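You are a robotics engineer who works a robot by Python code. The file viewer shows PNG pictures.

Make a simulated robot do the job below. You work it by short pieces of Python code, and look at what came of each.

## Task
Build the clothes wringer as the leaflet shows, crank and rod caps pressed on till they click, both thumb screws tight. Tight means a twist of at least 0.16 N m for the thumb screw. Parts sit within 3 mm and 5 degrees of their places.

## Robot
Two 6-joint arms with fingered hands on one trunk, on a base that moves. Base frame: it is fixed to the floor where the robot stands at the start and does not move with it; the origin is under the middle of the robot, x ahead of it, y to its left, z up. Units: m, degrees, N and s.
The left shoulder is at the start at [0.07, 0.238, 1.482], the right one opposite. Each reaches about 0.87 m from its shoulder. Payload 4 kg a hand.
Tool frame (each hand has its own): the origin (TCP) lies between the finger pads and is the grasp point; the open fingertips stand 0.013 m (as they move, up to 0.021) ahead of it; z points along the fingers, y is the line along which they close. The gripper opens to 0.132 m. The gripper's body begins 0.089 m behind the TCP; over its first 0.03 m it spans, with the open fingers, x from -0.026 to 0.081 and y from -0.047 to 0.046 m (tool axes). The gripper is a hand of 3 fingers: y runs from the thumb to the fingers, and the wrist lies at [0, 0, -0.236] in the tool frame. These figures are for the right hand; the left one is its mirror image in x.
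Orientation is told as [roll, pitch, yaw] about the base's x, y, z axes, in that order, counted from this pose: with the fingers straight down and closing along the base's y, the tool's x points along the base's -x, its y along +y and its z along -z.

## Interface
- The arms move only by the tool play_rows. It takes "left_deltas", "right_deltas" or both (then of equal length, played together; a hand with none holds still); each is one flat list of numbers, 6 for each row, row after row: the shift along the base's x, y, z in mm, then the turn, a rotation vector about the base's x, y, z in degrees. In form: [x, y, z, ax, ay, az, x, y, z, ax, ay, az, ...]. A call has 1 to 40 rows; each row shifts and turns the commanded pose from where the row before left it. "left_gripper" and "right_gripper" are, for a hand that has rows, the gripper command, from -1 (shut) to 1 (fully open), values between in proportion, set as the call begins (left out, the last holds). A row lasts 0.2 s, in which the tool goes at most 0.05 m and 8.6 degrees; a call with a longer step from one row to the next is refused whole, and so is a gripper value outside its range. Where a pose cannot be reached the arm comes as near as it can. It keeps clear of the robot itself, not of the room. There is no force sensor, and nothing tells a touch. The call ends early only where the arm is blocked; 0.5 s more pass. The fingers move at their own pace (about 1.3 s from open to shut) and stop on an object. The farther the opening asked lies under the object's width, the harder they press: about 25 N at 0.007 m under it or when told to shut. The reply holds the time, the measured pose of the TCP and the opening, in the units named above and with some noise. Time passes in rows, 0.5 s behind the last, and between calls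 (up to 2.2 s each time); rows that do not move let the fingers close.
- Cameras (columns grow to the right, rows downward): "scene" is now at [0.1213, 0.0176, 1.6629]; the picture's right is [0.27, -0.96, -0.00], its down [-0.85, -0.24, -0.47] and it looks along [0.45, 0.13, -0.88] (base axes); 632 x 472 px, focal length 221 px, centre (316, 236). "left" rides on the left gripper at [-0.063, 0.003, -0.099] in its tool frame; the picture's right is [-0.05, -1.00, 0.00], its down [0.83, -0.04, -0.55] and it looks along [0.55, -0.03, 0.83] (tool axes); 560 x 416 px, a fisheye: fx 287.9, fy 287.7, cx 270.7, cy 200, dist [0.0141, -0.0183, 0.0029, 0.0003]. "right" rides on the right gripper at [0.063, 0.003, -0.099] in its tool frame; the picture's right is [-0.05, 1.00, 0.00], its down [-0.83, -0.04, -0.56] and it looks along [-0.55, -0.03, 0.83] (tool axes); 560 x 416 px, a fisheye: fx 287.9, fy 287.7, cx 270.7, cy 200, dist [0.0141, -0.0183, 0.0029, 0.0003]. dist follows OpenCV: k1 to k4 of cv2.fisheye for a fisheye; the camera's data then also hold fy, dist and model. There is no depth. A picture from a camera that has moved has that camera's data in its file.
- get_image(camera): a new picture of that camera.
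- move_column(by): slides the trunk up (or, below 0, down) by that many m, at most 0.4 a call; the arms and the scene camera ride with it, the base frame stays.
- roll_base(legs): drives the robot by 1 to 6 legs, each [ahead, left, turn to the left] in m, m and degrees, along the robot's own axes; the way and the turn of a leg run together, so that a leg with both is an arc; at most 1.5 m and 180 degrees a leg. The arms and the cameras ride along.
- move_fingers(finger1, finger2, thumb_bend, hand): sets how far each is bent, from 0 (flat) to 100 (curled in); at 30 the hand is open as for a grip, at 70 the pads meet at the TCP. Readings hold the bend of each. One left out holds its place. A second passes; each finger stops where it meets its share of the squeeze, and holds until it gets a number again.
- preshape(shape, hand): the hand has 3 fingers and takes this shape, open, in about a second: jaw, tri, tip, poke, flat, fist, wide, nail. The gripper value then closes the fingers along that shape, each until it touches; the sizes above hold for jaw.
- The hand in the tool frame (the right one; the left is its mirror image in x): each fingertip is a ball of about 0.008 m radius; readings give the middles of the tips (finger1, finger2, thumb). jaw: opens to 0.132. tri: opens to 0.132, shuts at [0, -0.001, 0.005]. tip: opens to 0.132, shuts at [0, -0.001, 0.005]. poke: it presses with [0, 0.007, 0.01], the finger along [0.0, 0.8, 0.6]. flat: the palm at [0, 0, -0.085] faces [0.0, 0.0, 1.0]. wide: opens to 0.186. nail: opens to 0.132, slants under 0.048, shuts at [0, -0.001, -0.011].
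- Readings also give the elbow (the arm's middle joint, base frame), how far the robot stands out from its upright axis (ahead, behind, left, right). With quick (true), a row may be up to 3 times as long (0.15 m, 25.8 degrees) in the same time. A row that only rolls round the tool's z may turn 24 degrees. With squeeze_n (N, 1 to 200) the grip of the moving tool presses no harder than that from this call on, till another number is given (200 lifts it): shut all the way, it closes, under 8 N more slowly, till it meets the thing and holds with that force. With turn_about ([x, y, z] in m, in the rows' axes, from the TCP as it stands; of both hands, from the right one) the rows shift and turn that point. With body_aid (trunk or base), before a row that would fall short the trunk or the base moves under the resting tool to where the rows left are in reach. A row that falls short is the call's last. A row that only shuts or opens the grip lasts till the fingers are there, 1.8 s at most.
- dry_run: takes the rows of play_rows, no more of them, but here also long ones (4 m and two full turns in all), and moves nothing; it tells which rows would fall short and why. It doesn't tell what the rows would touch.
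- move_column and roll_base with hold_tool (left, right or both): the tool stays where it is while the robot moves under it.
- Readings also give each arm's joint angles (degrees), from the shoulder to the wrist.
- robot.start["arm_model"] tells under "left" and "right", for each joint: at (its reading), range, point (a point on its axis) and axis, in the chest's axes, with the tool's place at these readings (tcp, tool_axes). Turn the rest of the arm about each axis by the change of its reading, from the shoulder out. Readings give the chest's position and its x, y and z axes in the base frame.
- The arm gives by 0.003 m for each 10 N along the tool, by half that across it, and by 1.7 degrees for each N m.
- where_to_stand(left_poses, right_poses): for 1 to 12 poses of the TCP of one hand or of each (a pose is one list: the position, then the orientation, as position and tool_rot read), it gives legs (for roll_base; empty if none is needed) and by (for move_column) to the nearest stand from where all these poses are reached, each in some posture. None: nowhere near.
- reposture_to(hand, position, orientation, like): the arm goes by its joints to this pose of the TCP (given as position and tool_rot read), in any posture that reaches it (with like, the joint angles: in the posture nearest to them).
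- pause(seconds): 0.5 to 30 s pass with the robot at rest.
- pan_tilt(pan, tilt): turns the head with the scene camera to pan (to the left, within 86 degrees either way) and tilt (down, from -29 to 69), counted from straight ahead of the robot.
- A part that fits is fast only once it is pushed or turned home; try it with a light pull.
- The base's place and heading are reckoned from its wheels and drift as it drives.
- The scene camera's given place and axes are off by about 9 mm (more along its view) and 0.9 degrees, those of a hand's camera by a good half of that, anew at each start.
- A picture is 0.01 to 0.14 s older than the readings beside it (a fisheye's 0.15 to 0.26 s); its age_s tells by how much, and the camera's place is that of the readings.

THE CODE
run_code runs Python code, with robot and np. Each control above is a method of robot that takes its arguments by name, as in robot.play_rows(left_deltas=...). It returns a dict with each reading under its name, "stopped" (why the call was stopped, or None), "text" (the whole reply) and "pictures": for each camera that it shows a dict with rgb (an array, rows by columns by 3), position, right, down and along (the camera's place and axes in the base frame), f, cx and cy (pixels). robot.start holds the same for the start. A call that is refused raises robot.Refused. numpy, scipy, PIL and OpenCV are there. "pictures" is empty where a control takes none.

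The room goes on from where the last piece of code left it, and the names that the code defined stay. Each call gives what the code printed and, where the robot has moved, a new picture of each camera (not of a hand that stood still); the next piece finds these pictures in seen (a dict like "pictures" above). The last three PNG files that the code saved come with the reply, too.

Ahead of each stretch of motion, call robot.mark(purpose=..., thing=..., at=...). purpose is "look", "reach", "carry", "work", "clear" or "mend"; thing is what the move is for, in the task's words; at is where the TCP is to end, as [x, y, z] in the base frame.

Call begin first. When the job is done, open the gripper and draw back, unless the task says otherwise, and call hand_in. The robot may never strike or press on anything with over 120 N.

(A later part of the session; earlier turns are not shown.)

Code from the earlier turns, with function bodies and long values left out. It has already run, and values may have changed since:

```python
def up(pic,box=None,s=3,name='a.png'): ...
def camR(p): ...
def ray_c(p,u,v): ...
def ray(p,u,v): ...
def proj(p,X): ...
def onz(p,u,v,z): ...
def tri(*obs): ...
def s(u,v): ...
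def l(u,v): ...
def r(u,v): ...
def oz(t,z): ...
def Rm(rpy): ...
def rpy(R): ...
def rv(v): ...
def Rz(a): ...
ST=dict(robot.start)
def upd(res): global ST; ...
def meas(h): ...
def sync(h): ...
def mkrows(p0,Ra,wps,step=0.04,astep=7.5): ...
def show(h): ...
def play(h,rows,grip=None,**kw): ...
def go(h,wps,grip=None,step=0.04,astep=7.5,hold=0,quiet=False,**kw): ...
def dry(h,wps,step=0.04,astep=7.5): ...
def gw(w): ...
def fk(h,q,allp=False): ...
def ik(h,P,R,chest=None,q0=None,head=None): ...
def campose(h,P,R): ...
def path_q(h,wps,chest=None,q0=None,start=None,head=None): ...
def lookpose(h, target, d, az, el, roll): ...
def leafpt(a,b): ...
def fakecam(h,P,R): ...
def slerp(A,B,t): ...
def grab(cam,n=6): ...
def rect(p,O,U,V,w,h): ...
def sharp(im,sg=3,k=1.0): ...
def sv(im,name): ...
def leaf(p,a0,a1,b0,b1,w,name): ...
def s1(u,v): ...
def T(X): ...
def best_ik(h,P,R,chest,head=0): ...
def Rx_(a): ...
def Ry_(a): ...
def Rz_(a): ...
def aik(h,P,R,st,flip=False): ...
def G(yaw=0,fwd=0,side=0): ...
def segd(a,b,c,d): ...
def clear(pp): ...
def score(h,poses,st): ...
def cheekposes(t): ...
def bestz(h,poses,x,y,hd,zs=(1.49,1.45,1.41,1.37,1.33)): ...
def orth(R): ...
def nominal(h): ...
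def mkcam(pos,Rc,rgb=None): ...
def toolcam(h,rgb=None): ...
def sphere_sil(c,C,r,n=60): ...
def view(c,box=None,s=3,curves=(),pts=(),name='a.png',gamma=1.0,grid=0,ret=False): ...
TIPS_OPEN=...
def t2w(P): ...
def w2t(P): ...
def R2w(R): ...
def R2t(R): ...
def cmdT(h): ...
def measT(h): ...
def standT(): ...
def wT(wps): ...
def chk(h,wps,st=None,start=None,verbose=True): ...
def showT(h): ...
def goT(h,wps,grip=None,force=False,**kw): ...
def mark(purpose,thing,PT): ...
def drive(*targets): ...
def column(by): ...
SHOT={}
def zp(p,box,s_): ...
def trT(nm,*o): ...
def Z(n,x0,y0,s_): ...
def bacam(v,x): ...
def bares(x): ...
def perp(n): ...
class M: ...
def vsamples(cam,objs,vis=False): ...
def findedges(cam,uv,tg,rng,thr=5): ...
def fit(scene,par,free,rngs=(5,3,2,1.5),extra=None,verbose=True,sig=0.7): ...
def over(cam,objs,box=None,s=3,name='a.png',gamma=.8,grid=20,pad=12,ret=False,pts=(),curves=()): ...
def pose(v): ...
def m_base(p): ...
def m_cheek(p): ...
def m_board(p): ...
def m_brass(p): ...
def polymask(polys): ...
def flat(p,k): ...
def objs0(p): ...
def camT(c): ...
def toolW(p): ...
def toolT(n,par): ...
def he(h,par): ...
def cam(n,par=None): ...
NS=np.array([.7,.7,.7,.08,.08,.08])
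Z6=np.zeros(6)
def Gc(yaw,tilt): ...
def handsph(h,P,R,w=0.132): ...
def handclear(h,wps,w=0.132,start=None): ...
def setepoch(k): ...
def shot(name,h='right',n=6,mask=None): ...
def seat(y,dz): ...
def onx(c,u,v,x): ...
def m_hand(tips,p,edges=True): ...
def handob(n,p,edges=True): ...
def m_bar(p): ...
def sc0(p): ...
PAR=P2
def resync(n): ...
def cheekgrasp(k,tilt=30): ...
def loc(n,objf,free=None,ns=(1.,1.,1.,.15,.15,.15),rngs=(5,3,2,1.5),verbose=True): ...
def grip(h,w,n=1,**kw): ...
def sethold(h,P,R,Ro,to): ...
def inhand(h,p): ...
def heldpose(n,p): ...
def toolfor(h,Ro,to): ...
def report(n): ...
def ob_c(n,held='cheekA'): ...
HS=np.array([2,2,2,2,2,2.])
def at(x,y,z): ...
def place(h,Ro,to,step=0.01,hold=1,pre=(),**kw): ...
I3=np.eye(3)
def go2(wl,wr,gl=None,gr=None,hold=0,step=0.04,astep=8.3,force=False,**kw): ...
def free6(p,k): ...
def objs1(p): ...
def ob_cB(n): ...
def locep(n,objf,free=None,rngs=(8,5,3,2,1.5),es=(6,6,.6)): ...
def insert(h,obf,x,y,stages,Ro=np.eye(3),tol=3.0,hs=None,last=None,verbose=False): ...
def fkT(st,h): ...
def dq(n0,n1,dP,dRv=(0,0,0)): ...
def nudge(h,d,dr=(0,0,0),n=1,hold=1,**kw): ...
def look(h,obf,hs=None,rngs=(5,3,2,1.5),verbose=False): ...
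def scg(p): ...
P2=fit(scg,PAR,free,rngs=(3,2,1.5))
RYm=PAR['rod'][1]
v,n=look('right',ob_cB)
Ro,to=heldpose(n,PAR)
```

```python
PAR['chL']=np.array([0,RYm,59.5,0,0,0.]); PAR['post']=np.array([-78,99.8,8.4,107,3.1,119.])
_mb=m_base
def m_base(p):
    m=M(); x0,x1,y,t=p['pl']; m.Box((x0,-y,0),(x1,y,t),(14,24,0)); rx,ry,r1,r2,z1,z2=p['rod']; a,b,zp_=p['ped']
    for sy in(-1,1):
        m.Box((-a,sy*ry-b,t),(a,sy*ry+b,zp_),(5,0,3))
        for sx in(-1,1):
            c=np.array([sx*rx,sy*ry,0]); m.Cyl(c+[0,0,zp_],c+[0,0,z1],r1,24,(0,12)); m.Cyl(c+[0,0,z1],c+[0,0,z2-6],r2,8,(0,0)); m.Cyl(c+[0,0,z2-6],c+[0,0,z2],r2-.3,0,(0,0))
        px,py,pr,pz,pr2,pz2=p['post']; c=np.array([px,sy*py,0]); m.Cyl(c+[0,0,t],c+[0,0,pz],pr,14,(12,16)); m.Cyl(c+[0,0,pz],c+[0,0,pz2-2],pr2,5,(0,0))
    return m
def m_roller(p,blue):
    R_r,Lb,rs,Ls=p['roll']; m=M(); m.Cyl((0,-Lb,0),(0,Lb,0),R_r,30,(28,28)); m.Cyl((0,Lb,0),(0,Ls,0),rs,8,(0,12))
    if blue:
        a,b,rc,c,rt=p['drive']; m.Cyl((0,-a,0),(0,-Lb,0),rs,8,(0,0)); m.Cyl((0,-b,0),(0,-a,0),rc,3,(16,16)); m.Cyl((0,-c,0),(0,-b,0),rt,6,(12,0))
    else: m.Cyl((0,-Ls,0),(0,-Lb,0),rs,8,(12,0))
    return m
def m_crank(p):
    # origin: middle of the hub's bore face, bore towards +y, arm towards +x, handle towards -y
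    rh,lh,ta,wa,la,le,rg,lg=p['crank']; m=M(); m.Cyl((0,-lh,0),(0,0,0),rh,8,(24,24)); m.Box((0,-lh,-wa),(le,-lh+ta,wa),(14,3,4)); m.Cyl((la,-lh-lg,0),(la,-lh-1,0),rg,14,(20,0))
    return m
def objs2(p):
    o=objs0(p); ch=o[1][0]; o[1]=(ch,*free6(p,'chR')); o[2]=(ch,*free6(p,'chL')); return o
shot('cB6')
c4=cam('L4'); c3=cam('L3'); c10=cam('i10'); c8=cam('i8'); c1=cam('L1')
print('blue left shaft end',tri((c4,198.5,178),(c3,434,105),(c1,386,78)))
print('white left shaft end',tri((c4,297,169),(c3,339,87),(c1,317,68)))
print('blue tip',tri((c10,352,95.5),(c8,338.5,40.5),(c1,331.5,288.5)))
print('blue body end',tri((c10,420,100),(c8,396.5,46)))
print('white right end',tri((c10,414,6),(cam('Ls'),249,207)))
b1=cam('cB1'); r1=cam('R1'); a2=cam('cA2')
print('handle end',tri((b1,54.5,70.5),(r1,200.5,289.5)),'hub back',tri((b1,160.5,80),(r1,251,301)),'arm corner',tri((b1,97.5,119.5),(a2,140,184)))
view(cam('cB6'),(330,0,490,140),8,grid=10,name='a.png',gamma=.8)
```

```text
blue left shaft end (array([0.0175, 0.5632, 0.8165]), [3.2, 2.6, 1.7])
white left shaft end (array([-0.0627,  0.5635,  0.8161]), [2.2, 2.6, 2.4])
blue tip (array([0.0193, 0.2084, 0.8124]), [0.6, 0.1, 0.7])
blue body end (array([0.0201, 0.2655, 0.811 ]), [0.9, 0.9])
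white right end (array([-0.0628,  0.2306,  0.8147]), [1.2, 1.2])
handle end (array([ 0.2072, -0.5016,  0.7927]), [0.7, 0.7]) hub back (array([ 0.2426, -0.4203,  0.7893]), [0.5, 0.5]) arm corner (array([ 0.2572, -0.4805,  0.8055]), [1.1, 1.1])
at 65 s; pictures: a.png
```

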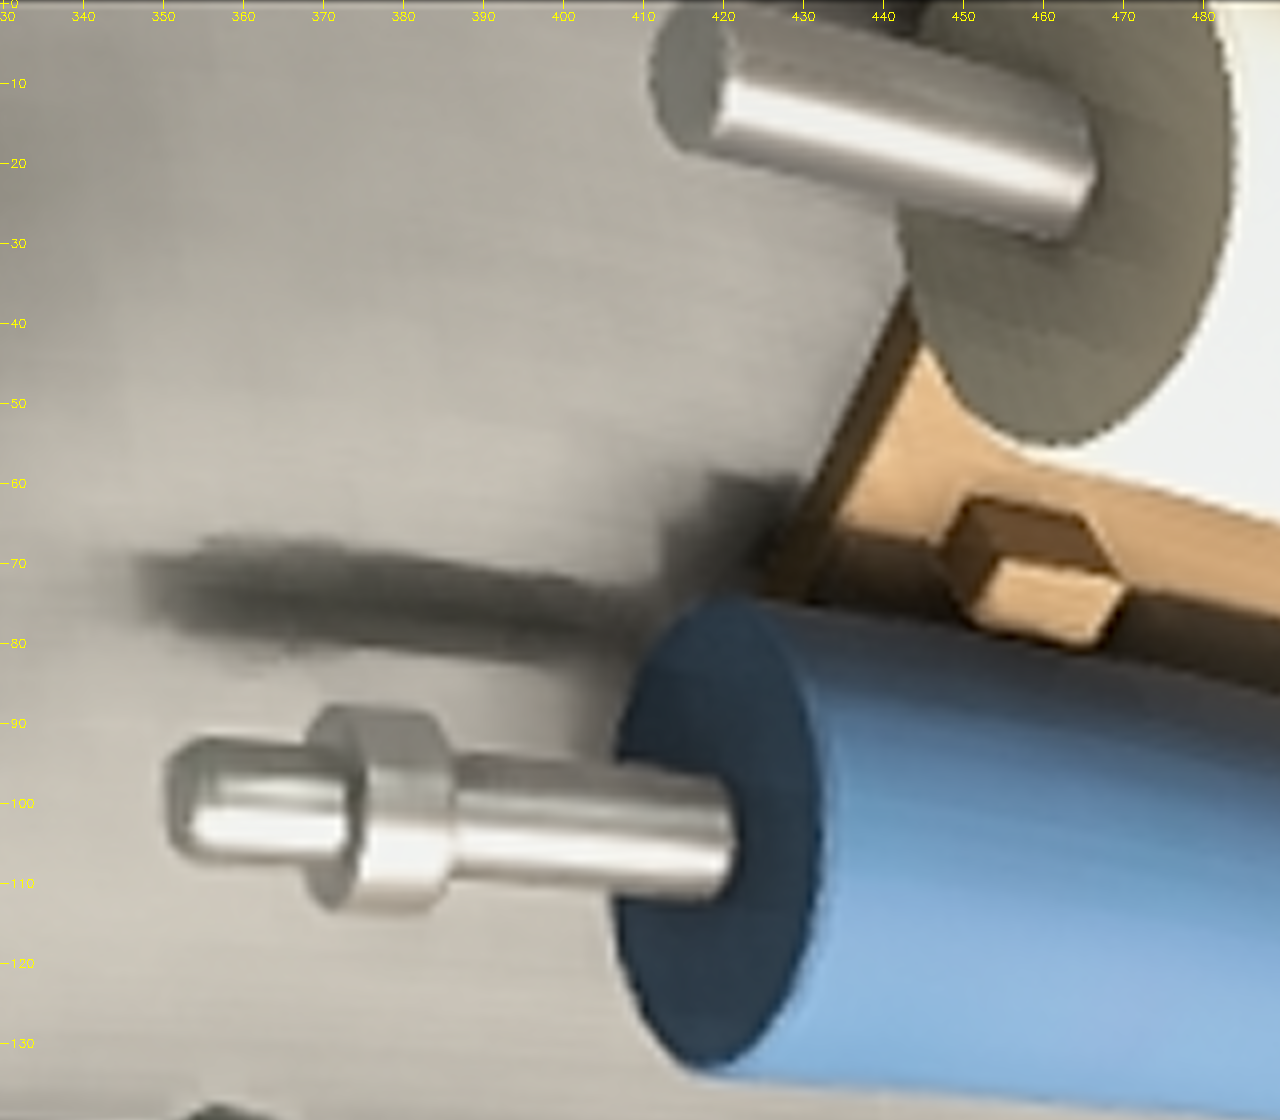

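```python
PAR['roll']=np.array([23.,134,5.8,166]); PAR['drive']=np.array([164.,174,9.3,190,5.8]); PAR['crank']=np.array([12.,25,7,9,62,70,12,46])
PAR['blue']=np.array([19.5,399,31.,0,0,0]); PAR['white']=np.array([-62.8,397,31.,0,0,0])
PAR['crankp']=np.array([268.,-425,12,0,0,-100])
for n in('L3','L4'): SHOT[n]['tips']=TIPS_OPEN['left']
def ob_roll(p): return [(m_roller(p,1),*free6(p,'blue')),(m_roller(p,0),*free6(p,'white'))]
v4=(cam('L4'),ob_roll(PAR)); v3=(cam('L3'),ob_roll(PAR)); v10=(cam('i10'),ob_roll(PAR))
sv(np.hstack([over(*v4,(120,0,360,200),3,ret=True),over(*v10,(320,0,560,200),3,ret=True)]),'a.png'); over(*v3,(240,60,480,360),3,'b.png')
# crank: bore axis (+y) points away from the robot, arm (+x) to the right
PAR['crankp']=np.array([267.,-423,12,0,0,-97])
ob=[(m_crank(PAR),*free6(PAR,'crankp'))]
sv(np.vstack([over(cam('cB1'),ob,(30,40,210,130),6,ret=True),over(cam('cA2'),ob,(60,120,240,210),6,ret=True)]),'c.png')
```

```text
at 65 s; pictures: a.png, b.png, c.png
```

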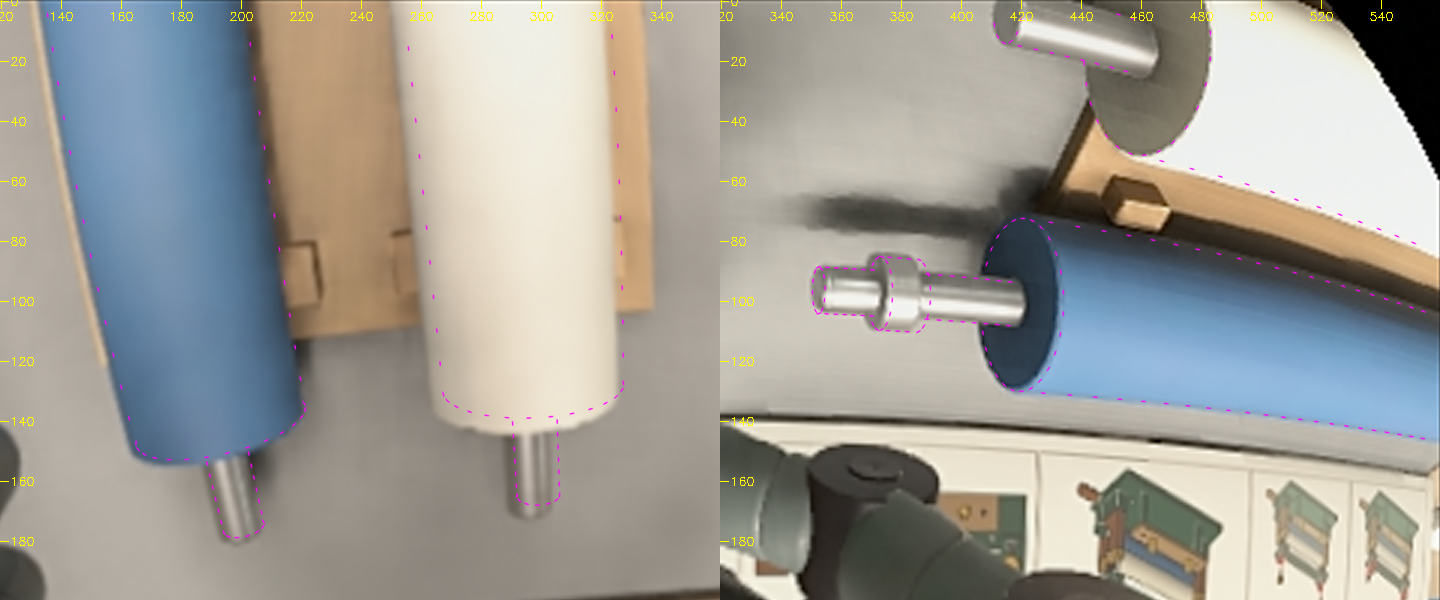

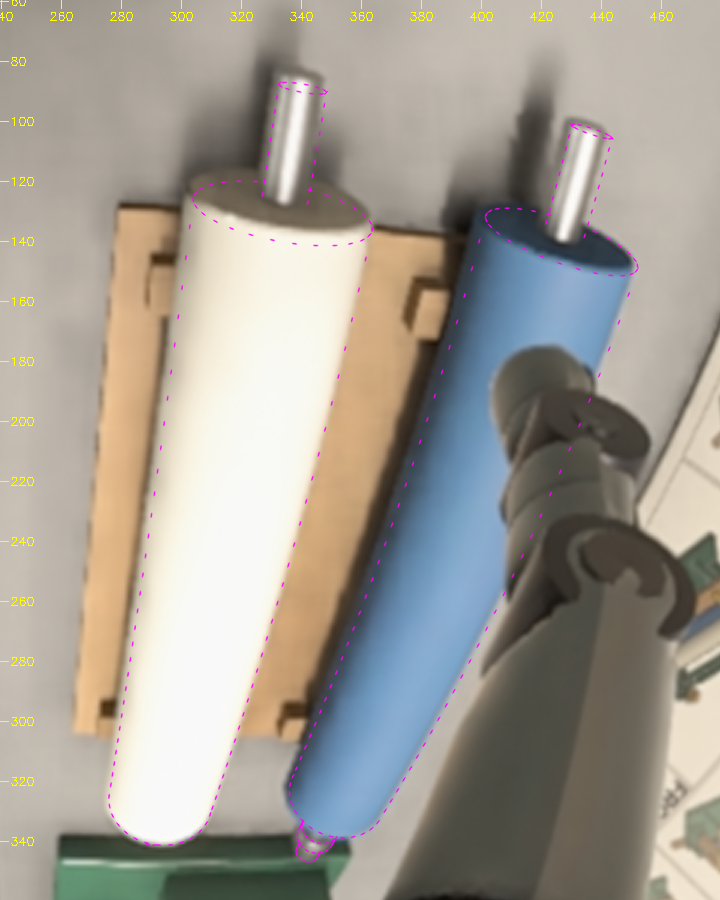

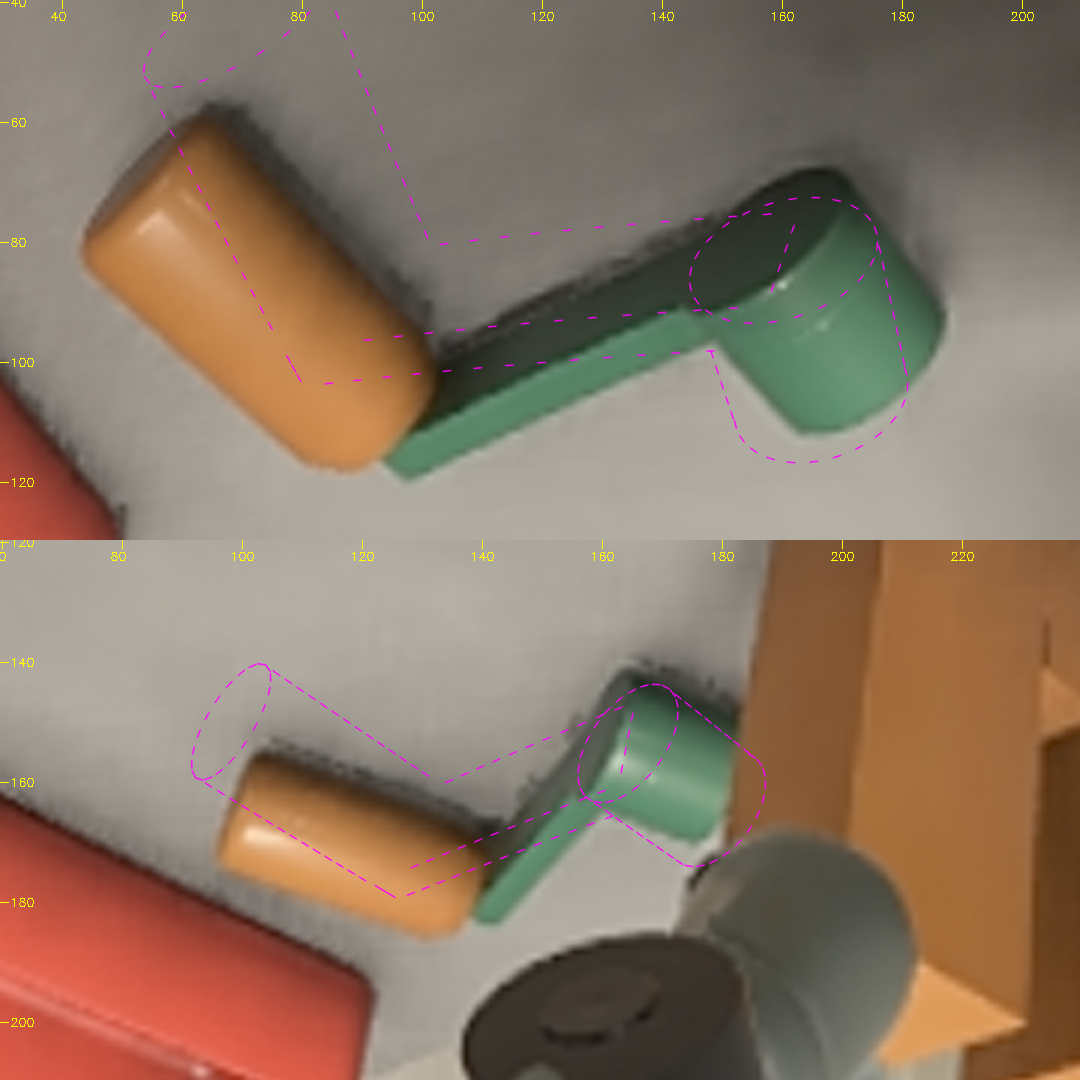

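```python
PAR['crankp']=np.array([263.5,-413.5,12,0,0,-78]); PAR['crank']=np.array([12.3,23.5,6,9,62,62,11.7,47])
CV=['R1','cA1','cA2','cA5','cA6','cA8','cB0','cB1','cB2','cB3']
for n in('cA2','cA5','cB3'): PAR['n_'+n]=np.zeros(6)
def ob_cr(n):
    def f(p):
        o=objs0(p); ch=o[1][0]
        if n in('R1','cA1'): o[1]=(ch,*flat(p,'cheekA0'))
        elif n=='cA2': o[1]=(ch,*flat(p,'cheekA2'),False)
        else: o[1]=(ch,*free6(p,'chR'),False)
        if n=='cB3': o[2]=(ch,*free6(p,'chL'),False)
        return o
    return f
for n in('cA2','cA5','cB3'): loc(n,ob_cr(n),verbose=False)
def sccr(p): return [(cam(n,p),[(m_crank(p),*free6(p,'crankp'))]+[o[:3]+(False,) for o in ob_cr(n)(p)[1:3]]+[handob(n,p,False)]) for n in CV]
PAR.update(fit(sccr,PAR,dict(crank=2.,crankp=np.array([4,4,1,2,2,4.])),rngs=(6,4,3,2,1.5)))
sc=sccr(PAR); sv(np.vstack([over(*sc[7],(30,40,210,130),6,ret=True),over(*sc[2],(60,120,240,210),6,ret=True)]),'c.png')
PAR['white'][1]=399; PAR['drive']=np.array([166.,174.5,9.3,191,5.6])
RV=['Ls','L1','L2','L3','L4','i8','i10','cB6','cB5','i5']
def scr(p):
    ob=ob_roll(p); bs=[(m_base(p),*flat(p,'base'))]; ch=m_cheek(p); out=[]
    for n in RV:
        right=SHOT[n]['hand']=='right'
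        ex=objs0(p)[3:] if n not in('L4','L3') else []
        if right: ex=ex+[(ch,*free6(p,'h_'+n),False)]
        out.append((cam(n,p),ob+bs+ex+[handob(n,p,not right)]))
    return out
PAR['h_i8']=np.array([.8,149.1,128.1,0,0,0]); PAR['h_i10']=PAR['h_cB6']=PAR['chL']
free=dict(roll=1.,drive=1.5,blue=np.array([3,3,2,.3,0,.5]),white=np.array([3,3,2,.3,0,.5]),post=.5,he_left=(np.array([3,3,4,.35,.35,.35]),Z6),ep0=np.array([2,2,.2]))
for n in RV: free['n_'+n]=(np.array([.9,.9,.9,.1,.1,.1]),Z6)
free['n_i8']=(np.array([2,2,3,.1,.1,.1]),Z6)
PAR.update(fit(scr,PAR,free,rngs=(6,4,3,2,1.5)))
sc=scr(PAR); sv(np.hstack([over(*sc[4],(80,0,360,240),2.5,ret=True),over(*sc[7],(300,0,560,240),2.5,ret=True)]),'a.png')
```

```text
edges n:median px ['121:0.35', '137:0.25', '133:0.36', '126:0.28', '141:0.24', '143:0.31', '41:0.12', '124:0.27', '130:0.41', '52:0.45']
   crank [12.77 23.97  6.87  9.6  61.89 68.96  8.31 53.15] +- [0.07 0.16 0.14 0.16 0.41 0.42 0.1  0.18]
   crankp [ 261.06 -414.93   12.45    2.3     1.74  -73.72] +- [0.23 0.16 0.22 0.27 0.31 0.18]
edges n:median px ['1025:0.25', '845:0.25', '612:0.24', '371:0.26', '110:0.39', '613:0.18', '582:0.20', '584:0.21', '582:0.16', '536:0.15']
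   roll [ 23.8  134.79   3.52 166.03] +- [0.05 0.15 0.06 0.19]
   drive [165.81 174.48   9.78 188.96   5.89] +- [0.24 0.21 0.09 0.23 0.09]
   blue [ 19.19 397.93  31.37   0.22   0.     0.12] +- [0.18 0.2  0.25 0.07 0.   0.05]
   white [-62.27 398.4   31.39   0.1    0.     0.19] +- [0.16 0.21 0.28 0.1  0.   0.04]
   post [-77.87 100.06   8.69 107.34   3.34 119.  ] +- [0.13 0.12 0.04 0.2  0.08 0.5 ]
   he_left [ 0.09  2.57 -6.03  0.04  0.33 -0.24] +- [0.52 0.52 0.53 0.06 0.06 0.06]
   ep0 [ 0.43 -4.42 -0.32] +- [0.96 0.93 0.1 ]
   n_Ls [ 0.05  0.1   0.18  0.03  0.02 -0.  ] +- [0.83 0.83 0.51 0.07 0.07 0.09]
   n_L1 [-1.17  1.22 -0.48 -0.07  0.02  0.07] +- [0.49 0.49 0.54 0.06 0.07 0.06]
   n_L2 [-0.17 -1.42  0.59  0.05 -0.01 -0.01] +- [0.49 0.49 0.52 0.06 0.08 0.06]
   n_L3 [ 0.79 -1.21  0.1   0.04 -0.03  0.02] +- [0.49 0.49 0.52 0.07 0.09 0.06]
   n_L4 [-0.87 -1.25 -0.01 -0.02  0.02 -0.06] +- [0.55 0.64 0.56 0.1  0.1  0.08]
   n_i8 [ 0.46 -1.83  4.41  0.02  0.06  0.01] +- [0.21 0.09 0.26 0.03 0.05 0.03]
   n_i10 [ 0.06  0.56  0.06 -0.03  0.02  0.03] +- [0.14 0.05 0.17 0.02 0.04 0.02]
   n_cB6 [ 1.02  0.29 -0.25 -0.09  0.03 -0.07] +- [0.15 0.05 0.16 0.02 0.04 0.03]
   n_cB5 [ 0.25 -0.24  0.12  0.03 -0.01 -0.06] +- [0.26 0.13 0.32 0.03 0.05 0.03]
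   n_i5 [ 0.07  0.35  0.34  0.    0.01 -0.01] +- [0.28 0.15 0.34 0.03 0.05 0.03]
at 65 s; pictures: c.png, a.png
```

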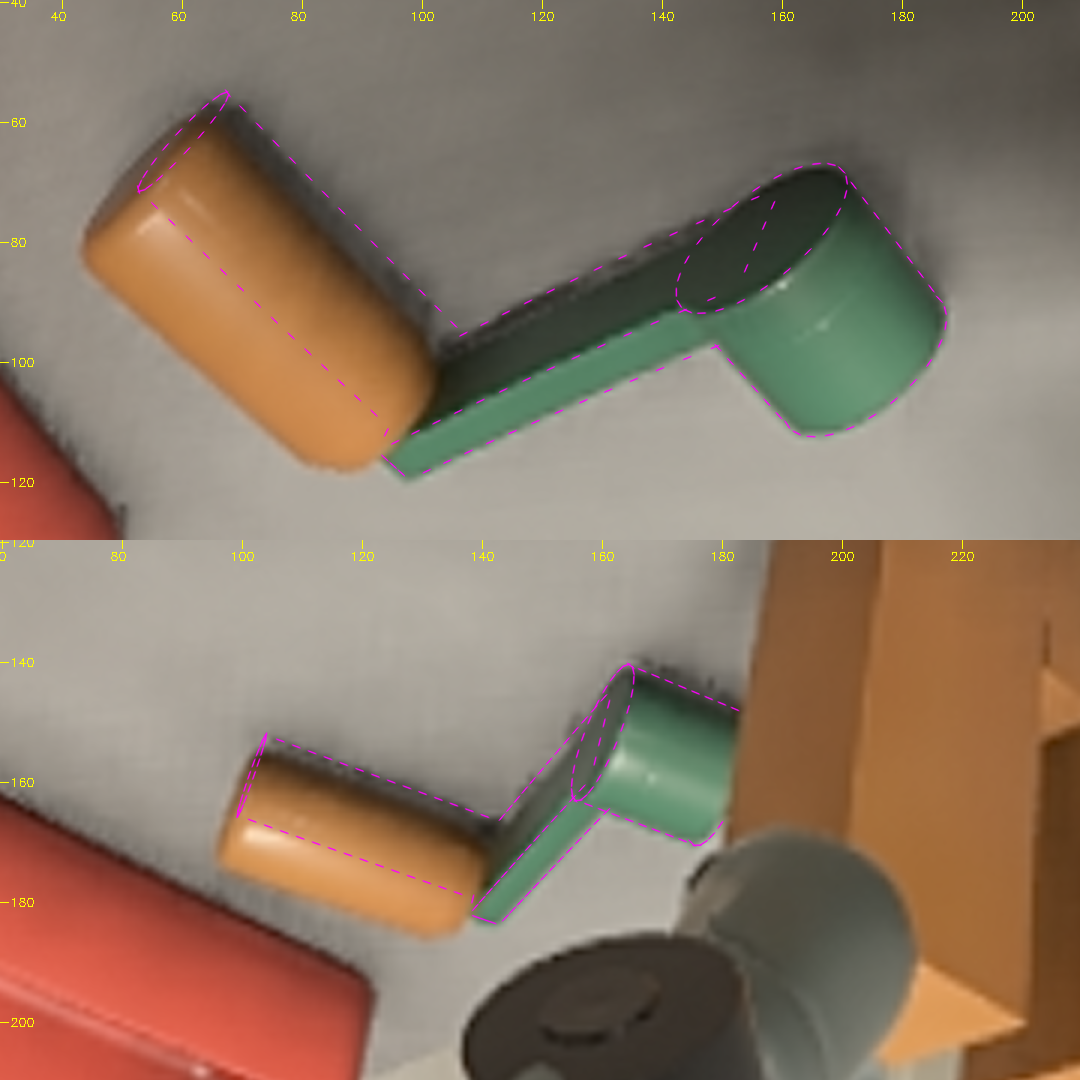

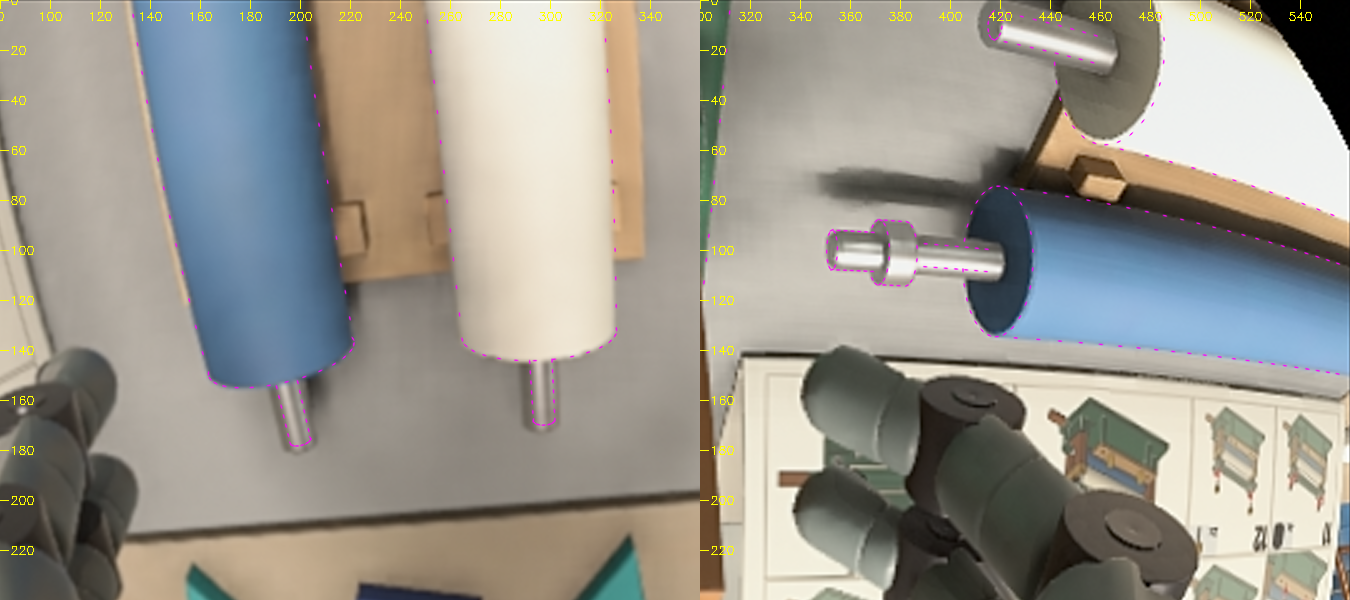

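```python
PAR['roll']=np.array([23.5,134.7,5.8,166.5])
def chroma(c,k=260):
    c=dict(c); im=np.asarray(c['rgb'],np.float32)+6; c['rgb0']=c['rgb']; c['rgb']=(im/im.sum(2,keepdims=True)*k*2).astype(np.float32); return c
PAR['crank']=np.array([12.6,23.9,6.9,9.3,64,69,11.5,52]); PAR['crankp'][3:5]=0
sccc=lambda p:[(chroma(c),o) for c,o in sccr(p)]
PAR.update(fit(sccc,PAR,dict(crank=2.,crankp=np.array([4,4,1,2,2,4.])),rngs=(5,4,3,2,1.5)))
sc=sccr(PAR); sv(np.vstack([over(*sc[7],(30,40,210,130),6,ret=True),over(*sc[2],(60,120,240,210),6,ret=True)]),'c.png')
out=[]
for side in(-10,-20,-25):
  for fw in(0,10):
    Rr=G(-90,fw,side); ps=[((0.019,0.394,z),Rr) for z in(.815,.95)]+[((0,y,z),Rr) for y,z in((0,.88),(0,1.06),(0.25,1.07))]
    b=[]
    for x in(-.54,-.5,-.46,-.42):
        for y in np.arange(-.3,.11,.05):
            for hd in(0,-10,-20):
                m,z=max((score('left',ps,(x,y,hd,z)),z) for z in(1.492,1.45)); b.append((round(float(m),1),x,round(float(y),2),hd,z))
    print(side,fw,sorted(b)[-4:],[v for v in sorted(b) if v[3]==0][-2:])
```

```text
edges n:median px ['130:0.27', '113:0.23', '111:0.27', '122:0.24', '137:0.22', '137:0.21', '48:0.19', '126:0.20', '119:0.23', '59:0.32']
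   crank [12.   23.93  7.57  5.94 69.   68.82 12.29 52.89] +- [0.09 0.22 0.16 0.2  0.31 0.46 0.06 0.23]
   crankp [ 260.36 -414.62   13.32   -0.01   -0.83  -74.31] +- [0.28 0.19 0.26 0.24 0.34 0.21]
-10 0 [(2.9, -0.46, 0.05, -20, 1.492), (3.4, -0.5, -0.0, -20, 1.492), (5.8, -0.5, 0.05, -20, 1.492), (6.6, -0.54, 0.1, -20, 1.492)] [(-6.2, -0.46, -0.1, 0, 1.45), (-4.4, -0.42, -0.1, 0, 1.45)]
-10 10 [(5.6, -0.5, -0.05, -10, 1.45), (6.9, -0.5, -0.0, -20, 1.492), (8.3, -0.54, -0.0, -20, 1.492), (8.4, -0.54, 0.05, -20, 1.492)] [(-2.9, -0.46, -0.1, 0, 1.45), (1.1, -0.42, -0.15, 0, 1.45)]
-20 0 [(5.8, -0.5, 0.05, -20, 1.492), (7.3, -0.5, 0.1, -20, 1.492), (7.7, -0.54, 0.1, -20, 1.45), (8.1, -0.46, 0.05, -20, 1.492)] [(-7.2, -0.42, -0.1, 0, 1.45), (-4.7, -0.42, -0.05, 0, 1.45)]
-20 10 [(3.9, -0.5, -0.0, -10, 1.45), (7.2, -0.54, 0.1, -20, 1.492), (10.5, -0.5, 0.05, -20, 1.492), (12.1, -0.54, 0.05, -20, 1.45)] [(-4.9, -0.46, -0.05, 0, 1.45), (3.5, -0.42, -0.1, 0, 1.45)]
-25 0 [(5.7, -0.5, 0.05, -20, 1.45), (9.4, -0.46, 0.05, -20, 1.492), (10.0, -0.54, 0.1, -20, 1.45), (10.4, -0.5, 0.1, -20, 1.492)] [(-5.2, -0.46, -0.0, 0, 1.45), (-2.4, -0.42, -0.05, 0, 1.45)]
-25 10 [(8.2, -0.5, -0.0, -10, 1.45), (9.3, -0.54, 0.1, -20, 1.492), (11.3, -0.5, 0.05, -20, 1.492), (11.6, -0.54, 0.05, -20, 1.45)] [(-4.3, -0.42, -0.1, 0, 1.45), (-2.4, -0.46, -0.05, 0, 1.45)]
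at 65 s; pictures: c.png
```

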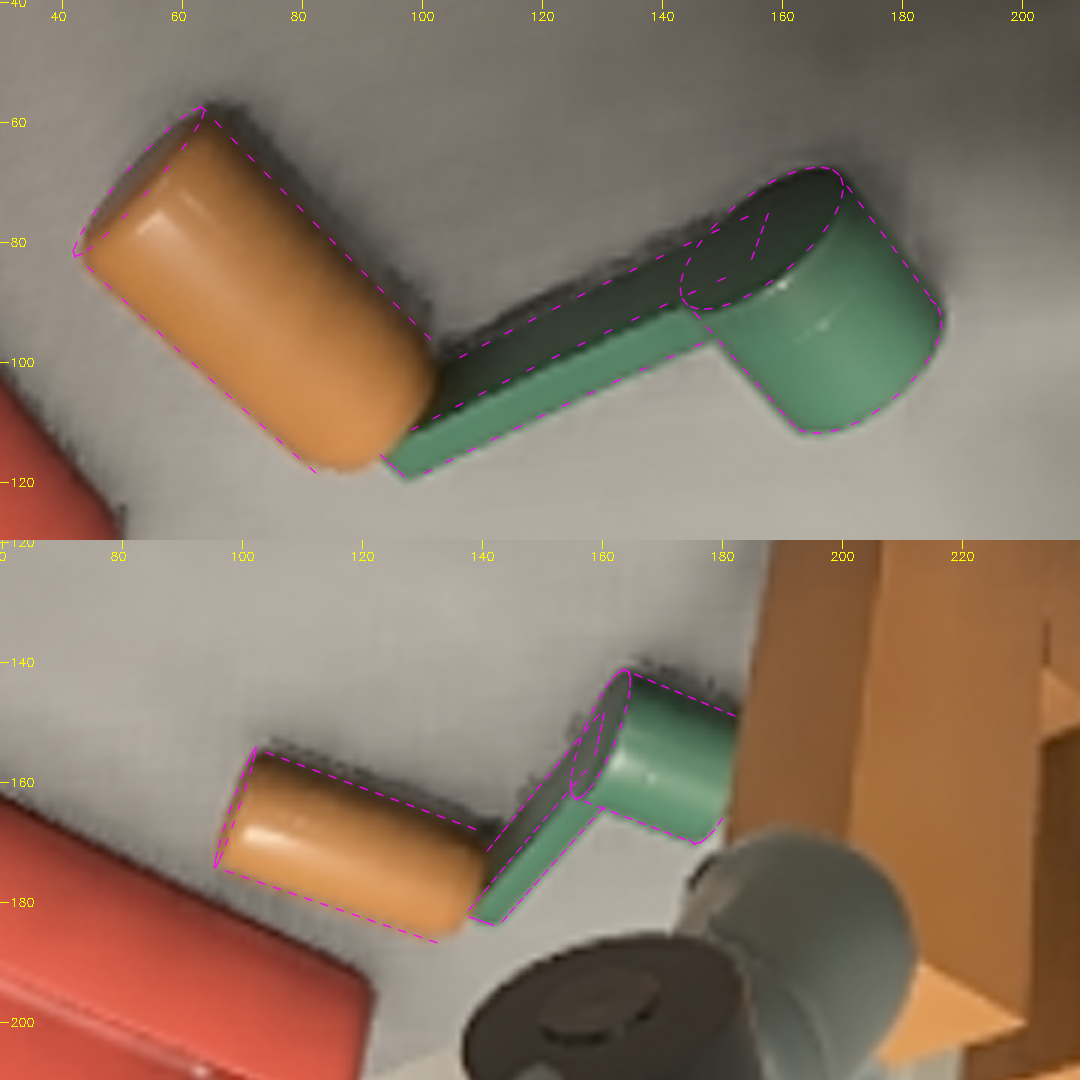

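```python
PAR['crank']=np.array([12.2,23.9,7.0,8.,69.3,69.3,12.2,52.9])
resync('cB6')
P_,R_c=cmdT('right')
goT('right',[(P_+[-0.07,0,0.04],R_c),((-0.14,0.04,1.0),G(0,28))])
mark('reach','blue roller',(0.019,0.394,0.812))
drive((-0.52,0.05,-20))
```

```text
resync [-1.5  0.1 -3. ] [-0.01 -0.05  0.39]
rows 7 min margin 19.4 at row 6 [-40.  47. 125.  20. -52. -58.] end q [-40.  47. 125.  20. -52. -58.] rod clearance 0.128 max joint step 14
right T pos [-0.143   0.0403  1.0021] err mm [-3.   0.3  2.1] deg [ 0.   0.3 -0.1] w 0.0546 bend [54.0, 54.0, 53.0] q [-42.2, 49.8, 0.0, 126.0, 19.5, -51.0, -54.2] t 67.5
legs [[  0.021  -0.352 -20.019]] stand [ -0.522    0.0509 -19.2805   1.492 ]
left T pos [0.0141 0.2808 1.0813] err mm [ 4.1 -1.5  1.3] deg [0.4 0.3 0.1] w 0.132 bend [30.0, 30.0, 30.0] q [5.1, 37.7, 0.0, 106.6, 39.8, -108.4, 1.9] t 70.4
right T pos [-0.3204 -0.4045  1.0011] err mm [-0.7 -5.   1.1] deg [ 0.1  0.3 -0.3] w 0.0546 bend [54.0, 54.0, 53.0] q [-42.3, 49.9, 0.0, 125.9, 19.5, -50.9, -54.2] t 70.4
at 70 s; pictures: scene, right, left
```

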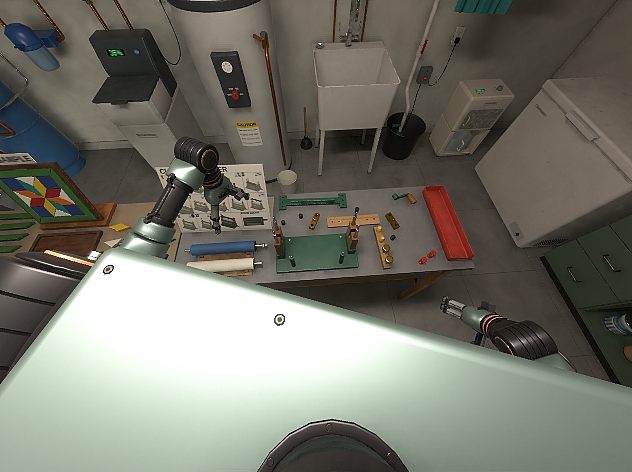

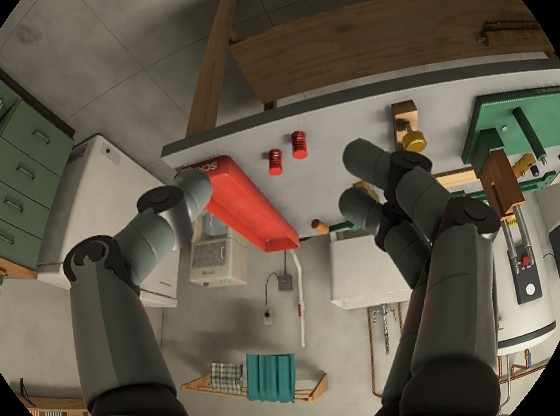

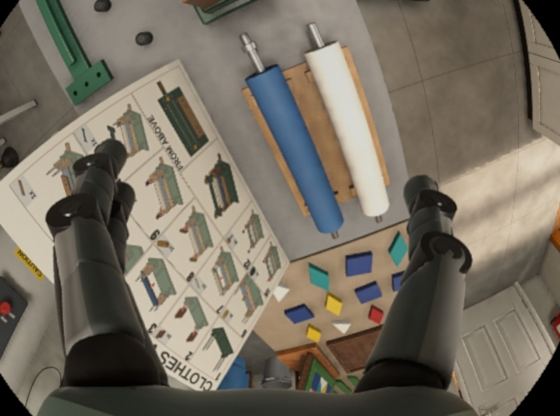

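```python
def m_roller(p,blue):
    R_r,Lb,rs,Ls=p['roll']; m=M(); m.Cyl((0,-Lb,0),(0,Lb,0),R_r,30,(28,28)); m.Cyl((0,Lb,0),(0,Ls,0),rs,3,(0,10))
    if blue:
        a,b,rc,c,rt=p['drive']; m.Cyl((0,-a,0),(0,-Lb,0),rs,3,(0,0)); m.Cyl((0,-b,0),(0,-a,0),rc,3,(12,12)); m.Cyl((0,-c,0),(0,-b,0),rt,3,(10,0))
    else: m.Cyl((0,-Ls,0),(0,-Lb,0),rs,3,(10,0))
    return m
def objs3(p): return objs2(p)+ob_roll(p)+[(m_crank(p),*free6(p,'crankp'))]
shot('L5','left'); shot('R5')
sc5=lambda p:[(cam(n,p),objs3(p)+[handob(n,p,False)]) for n in('L5','R5')]
PAR.update(fit(sc5,PAR,{'ep3':np.array([8,8,.8]),'n_L5':(NS,Z6),'n_R5':(NS,Z6)},rngs=(9,6,4,3,2,1.5))); setepoch(3); resync('L5'); resync('R5')
sv(np.hstack([over(*sc5(PAR)[0],(40,0,420,260),2,ret=True),over(*sc5(PAR)[1],(280,40,560,300),2,ret=True)]),'a.png')
Rr=G(-90,8,-20); Ro,to=free6(PAR,'blue'); Pg=to+[0,-0.004,-0.001]-0.005*Rr[:,2]
wps=[(Pg+[-0.01,0.01,0.15],Rr),(Pg+[0,0,0.065],Rr)]
chk('left',wps+[(Pg,Rr)]); handclear('left',wps,0.062); print(standT())
```

```text
edges n:median px ['452:0.32', '560:0.22']
   ep3 [ 1.63 -3.9  -0.09] +- [0.56 0.57 0.05]
   n_L5 [-0.09 -0.72  0.65 -0.06 -0.02  0.02] +- [0.6  0.56 0.28 0.06 0.06 0.06]
   n_R5 [ 0.1   0.69 -0.23 -0.02 -0.03  0.01] +- [0.6  0.56 0.34 0.03 0.04 0.05]
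resync [ 4.1 -0.5  1.7] [0.17 0.45 0.09]
resync [ 1.2 -4.3  1.1] [-0.04  0.24 -0.28]
rows 10 min margin 11.3 at row 9 [ 11.  34.  33.  68. -55. -29.] end q [ 11.  34.  33.  68. -55. -29.] rod clearance 0.265 max joint step 16
hand-rod clearance (np.float64(0.1062), 8, array([0.015, 0.287, 1.072]))
(np.float64(-0.5202661393946278), np.float64(0.04779887212002652), np.float64(-19.369343646352313), 1.4920000000000002)
at 70 s; pictures: a.png
```

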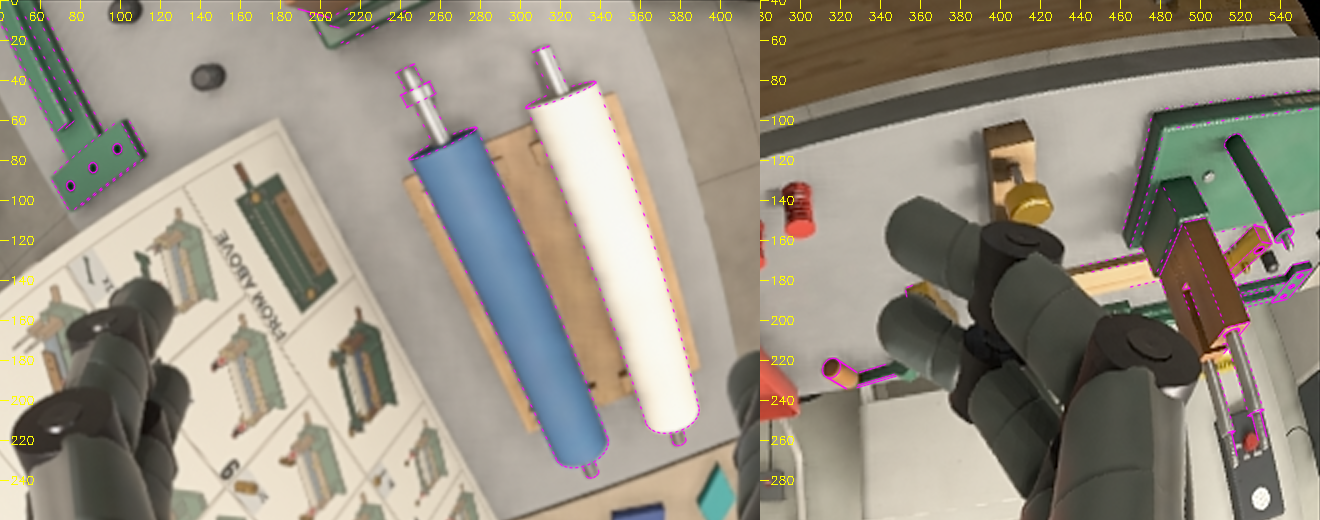

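```python
goT('left',wps,grip=gw(0.063),hold=2)
shot('L6','left')
scl=lambda p:[(cam('L6',p),objs3(p)+[handob('L6',p,True)])]
v=loc('L6',objs3); over(*scl(PAR)[0],None,None)
P,R=toolT('L6',PAR); print(P,ST['left_fingertips'])
```

```text
rows 8 min margin 17.7 at row 0 [  1.  44. 103.  48. -97.   7.] end q [ -3.  41.  60.  70. -60. -12.] rod clearance 0.272 max joint step 13
left T pos [0.0194 0.3958 0.8811] err mm [ 0.9  0.2 -0.2] deg [ 0.  -0.1  0.1] w 0.0629 bend [51.0, 51.0, 51.0] q [-4.6, 42.4, 0.0, 61.4, 71.4, -59.1, -11.2] t 73.3
edges n:median px ['138:0.30']
   n_L6 [-0.25  0.43 -1.12  0.09  0.01  0.16] +- [0.18 0.48 0.27 0.11 0.13 0.05]
[0.0183 0.3971 0.8803] [[-0.0117, 0.0393, 0.0052], [0.0122, 0.0393, 0.0055], [0.0005, -0.0415, 0.0043]]
at 73 s; pictures: scene, left, a.png
```

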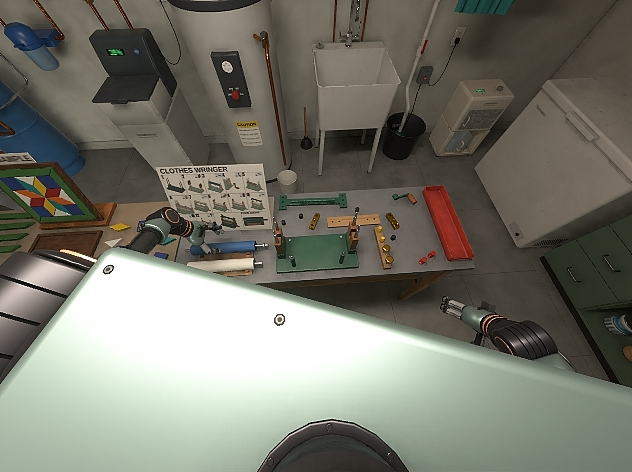

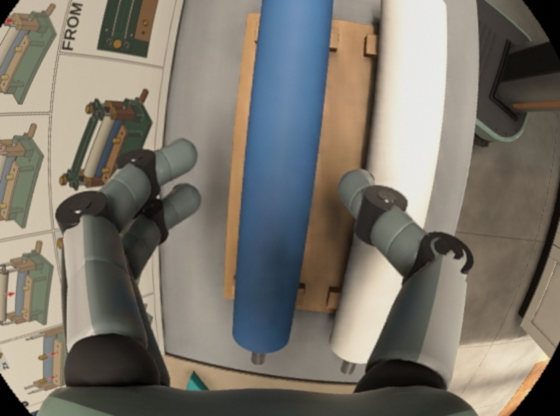

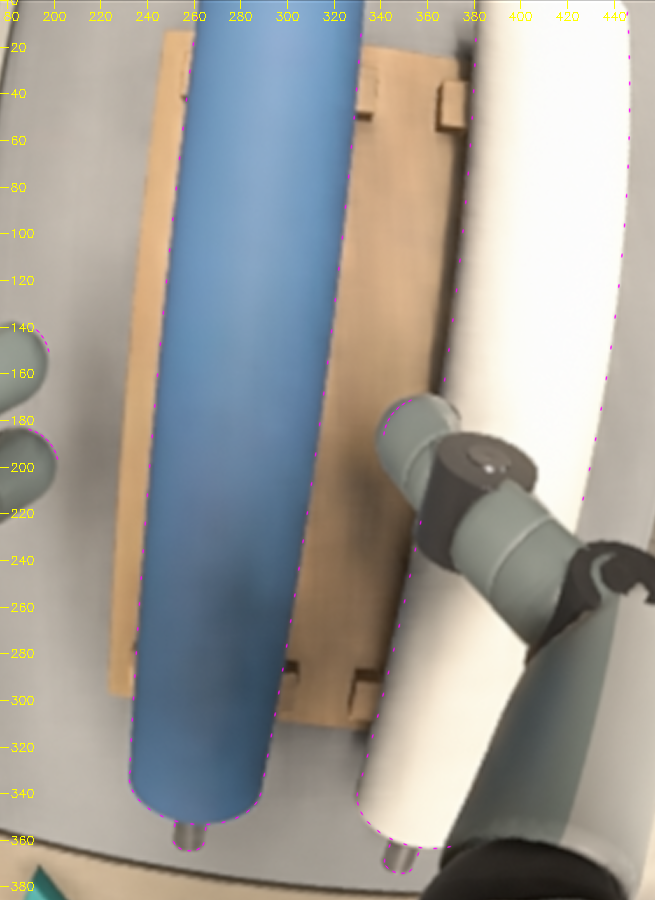

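```python
resync('L6')
goT('left',[(Pg+[0,0,0.02],Rr),(Pg,Rr,0.012)],grip=gw(0.059),step=0.025,hold=1)
sethold('left',*cmdT('left'),*free6(PAR,'blue'))
grip('left',None,squeeze_n=25)
mark('carry','blue roller',(0,-0.004,0.88))
goT('left',[(Pg+[0,0,0.015],Rr,0.01),(Pg+[-0.005,0,0.08],Rr)],step=0.03,hold=2)
def ob_blue(n):
    def f(p):
        o=objs3(p); o[7]=(o[7][0],*heldpose(n,p)); return o
    return f
HR=np.array([2,2,2,3,0,2.])
v,n=look('left',ob_blue,hs=HR,rngs=(8,5,3,2,1.5),verbose=True); over(*v,(100,0,480,390),2.3)
```

```text
resync [-0.6  1.3 -1. ] [0.06 0.02 0.24]
rows 4 min margin 11.3 at row 3 [ 11.  34.  33.  68. -55. -29.] end q [ 11.  34.  33.  68. -55. -29.] rod clearance 0.265 max joint step 9
left T pos [0.0199 0.3941 0.8175] err mm [ 1.4 -1.6  1.2] deg [-0.1 -0.   0. ] w 0.0586 bend [52.0, 52.0, 52.0] q [7.9, 34.6, 0.0, 37.3, 69.3, -55.1, -27.6] t 74.5
left T pos [0.0195 0.394  0.8171] err mm [ 1.  -1.6  0.8] deg [ 0. -0.  0.] w 0.0432 bend [58.0, 57.0, 57.0] q [7.8, 34.5, 0.0, 37.3, 69.3, -55.0, -27.5] t 75.9
tips [[-0.0112, 0.0289, 0.0047], [0.0112, 0.0307, 0.0047], [-0.0008, -0.03, 0.0029]]
rows 4 min margin 15.9 at row 0 [  8.  35.  38.  68. -56. -26.] end q [ -6.  44.  65.  72. -60.  -8.] rod clearance 0.268 max joint step 14
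left T pos [0.015  0.3964 0.8976] err mm [1.5 0.8 1.3] deg [-0.1 -0.   0.1] w 0.0429 bend [58.0, 57.0, 57.0] q [-8.3, 45.1, 0.0, 67.2, 73.0, -59.0, -7.4] t 78.1
edges n:median px ['109:0.14']
   n_i11 [-0.46  0.17 -1.52  0.06 -0.02  0.25] +- [0.33 0.75 0.68 0.13 0.15 0.08]
   hd_left [ 0.27 -0.01 -0.27 -1.36  0.   -0.3 ] +- [0.06 2.   0.28 0.27 0.   0.06]
held at mm [ 15.28 399.34 110.75] rot [-1.22  0.    0.19]
    i11 slip [ 0.3 -0.  -0.3 -1.4  0.  -0.3] tool-cmd [ 0.8  1.4 -0.3]
at 78 s; pictures: scene, left, a.png
```

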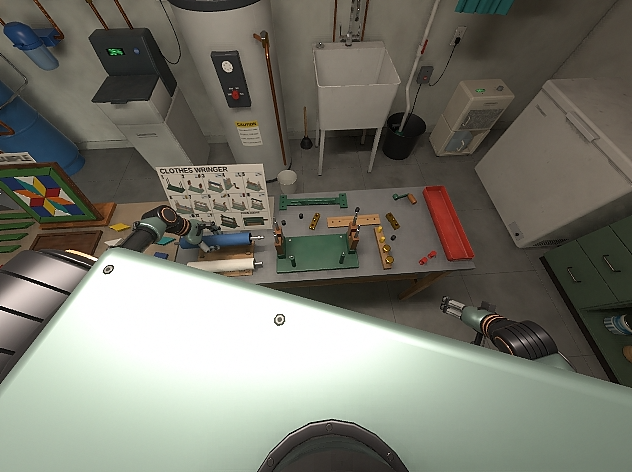

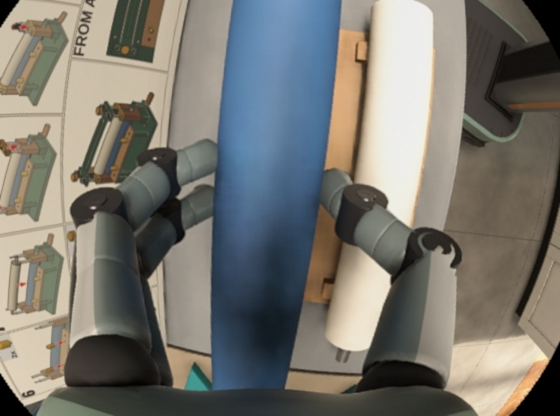

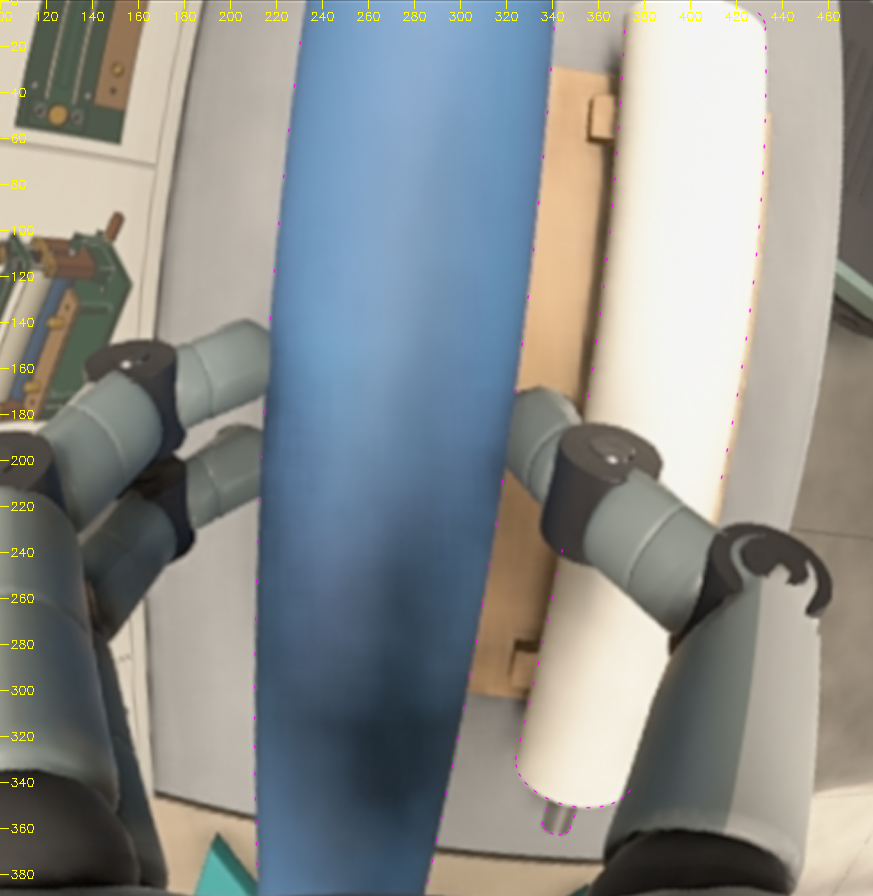

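```python
resync(n)
def tf(h,x,y,z,Ro=np.eye(3)): return toolfor(h,Ro,at(x,y,z))
wps=[tf('left',5,385,220),tf('left',0,345,276),tf('left',0,270,287),tf('left',0,50,287),tf('left',0,8,276),tf('left',0,0,245),tf('left',0,0,182)+(0.025,)]
handclear('left',wps+[tf('left',0,0,97)],0.06); chk('left',wps+[tf('left',0,0,97)])
goT('left',wps,hold=3)
v,n=look('left',ob_blue,hs=HR,rngs=(8,5,3,2,1.5),verbose=True); over(*v,(60,0,500,390),2.3,'a.png')
shot('R6'); over(cam('R6'),ob_blue(n)(PAR),(440,140,560,300),6,'b.png')
```

```text
resync [ 0.4  1.6 -0.3] [-0.07 -0.02  0.36]
hand-rod clearance (np.float64(0.0309), 11, array([-0.001,  0.15 ,  1.072]))
rows 22 min margin -1.3 at row 4 None end q [  9.  -7.  72.   9. -67.  19.] rod clearance -1.000 max joint step 12
rows 19 min margin -1.3 at row 4 None end q [  7.  -9.  90.   6. -83.  21.] rod clearance -1.000 max joint step 12
Traceback (most recent call last):
  File "code68", line 6, in <module>
    goT('left',wps,hold=3)
    ~~~^^^^^^^^^^^^^^^^^^^
  File "code20", line 28, in goT
    if not force and (m<0 or cl<0 or j>45): raise RuntimeError('path not ok')
                                            ^^^^^^^^^^^^^^^^^^^^^^^^^^^^^^^^^
RuntimeError: path not ok
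at 78 s; pictures: none, as the robot has not moved
```

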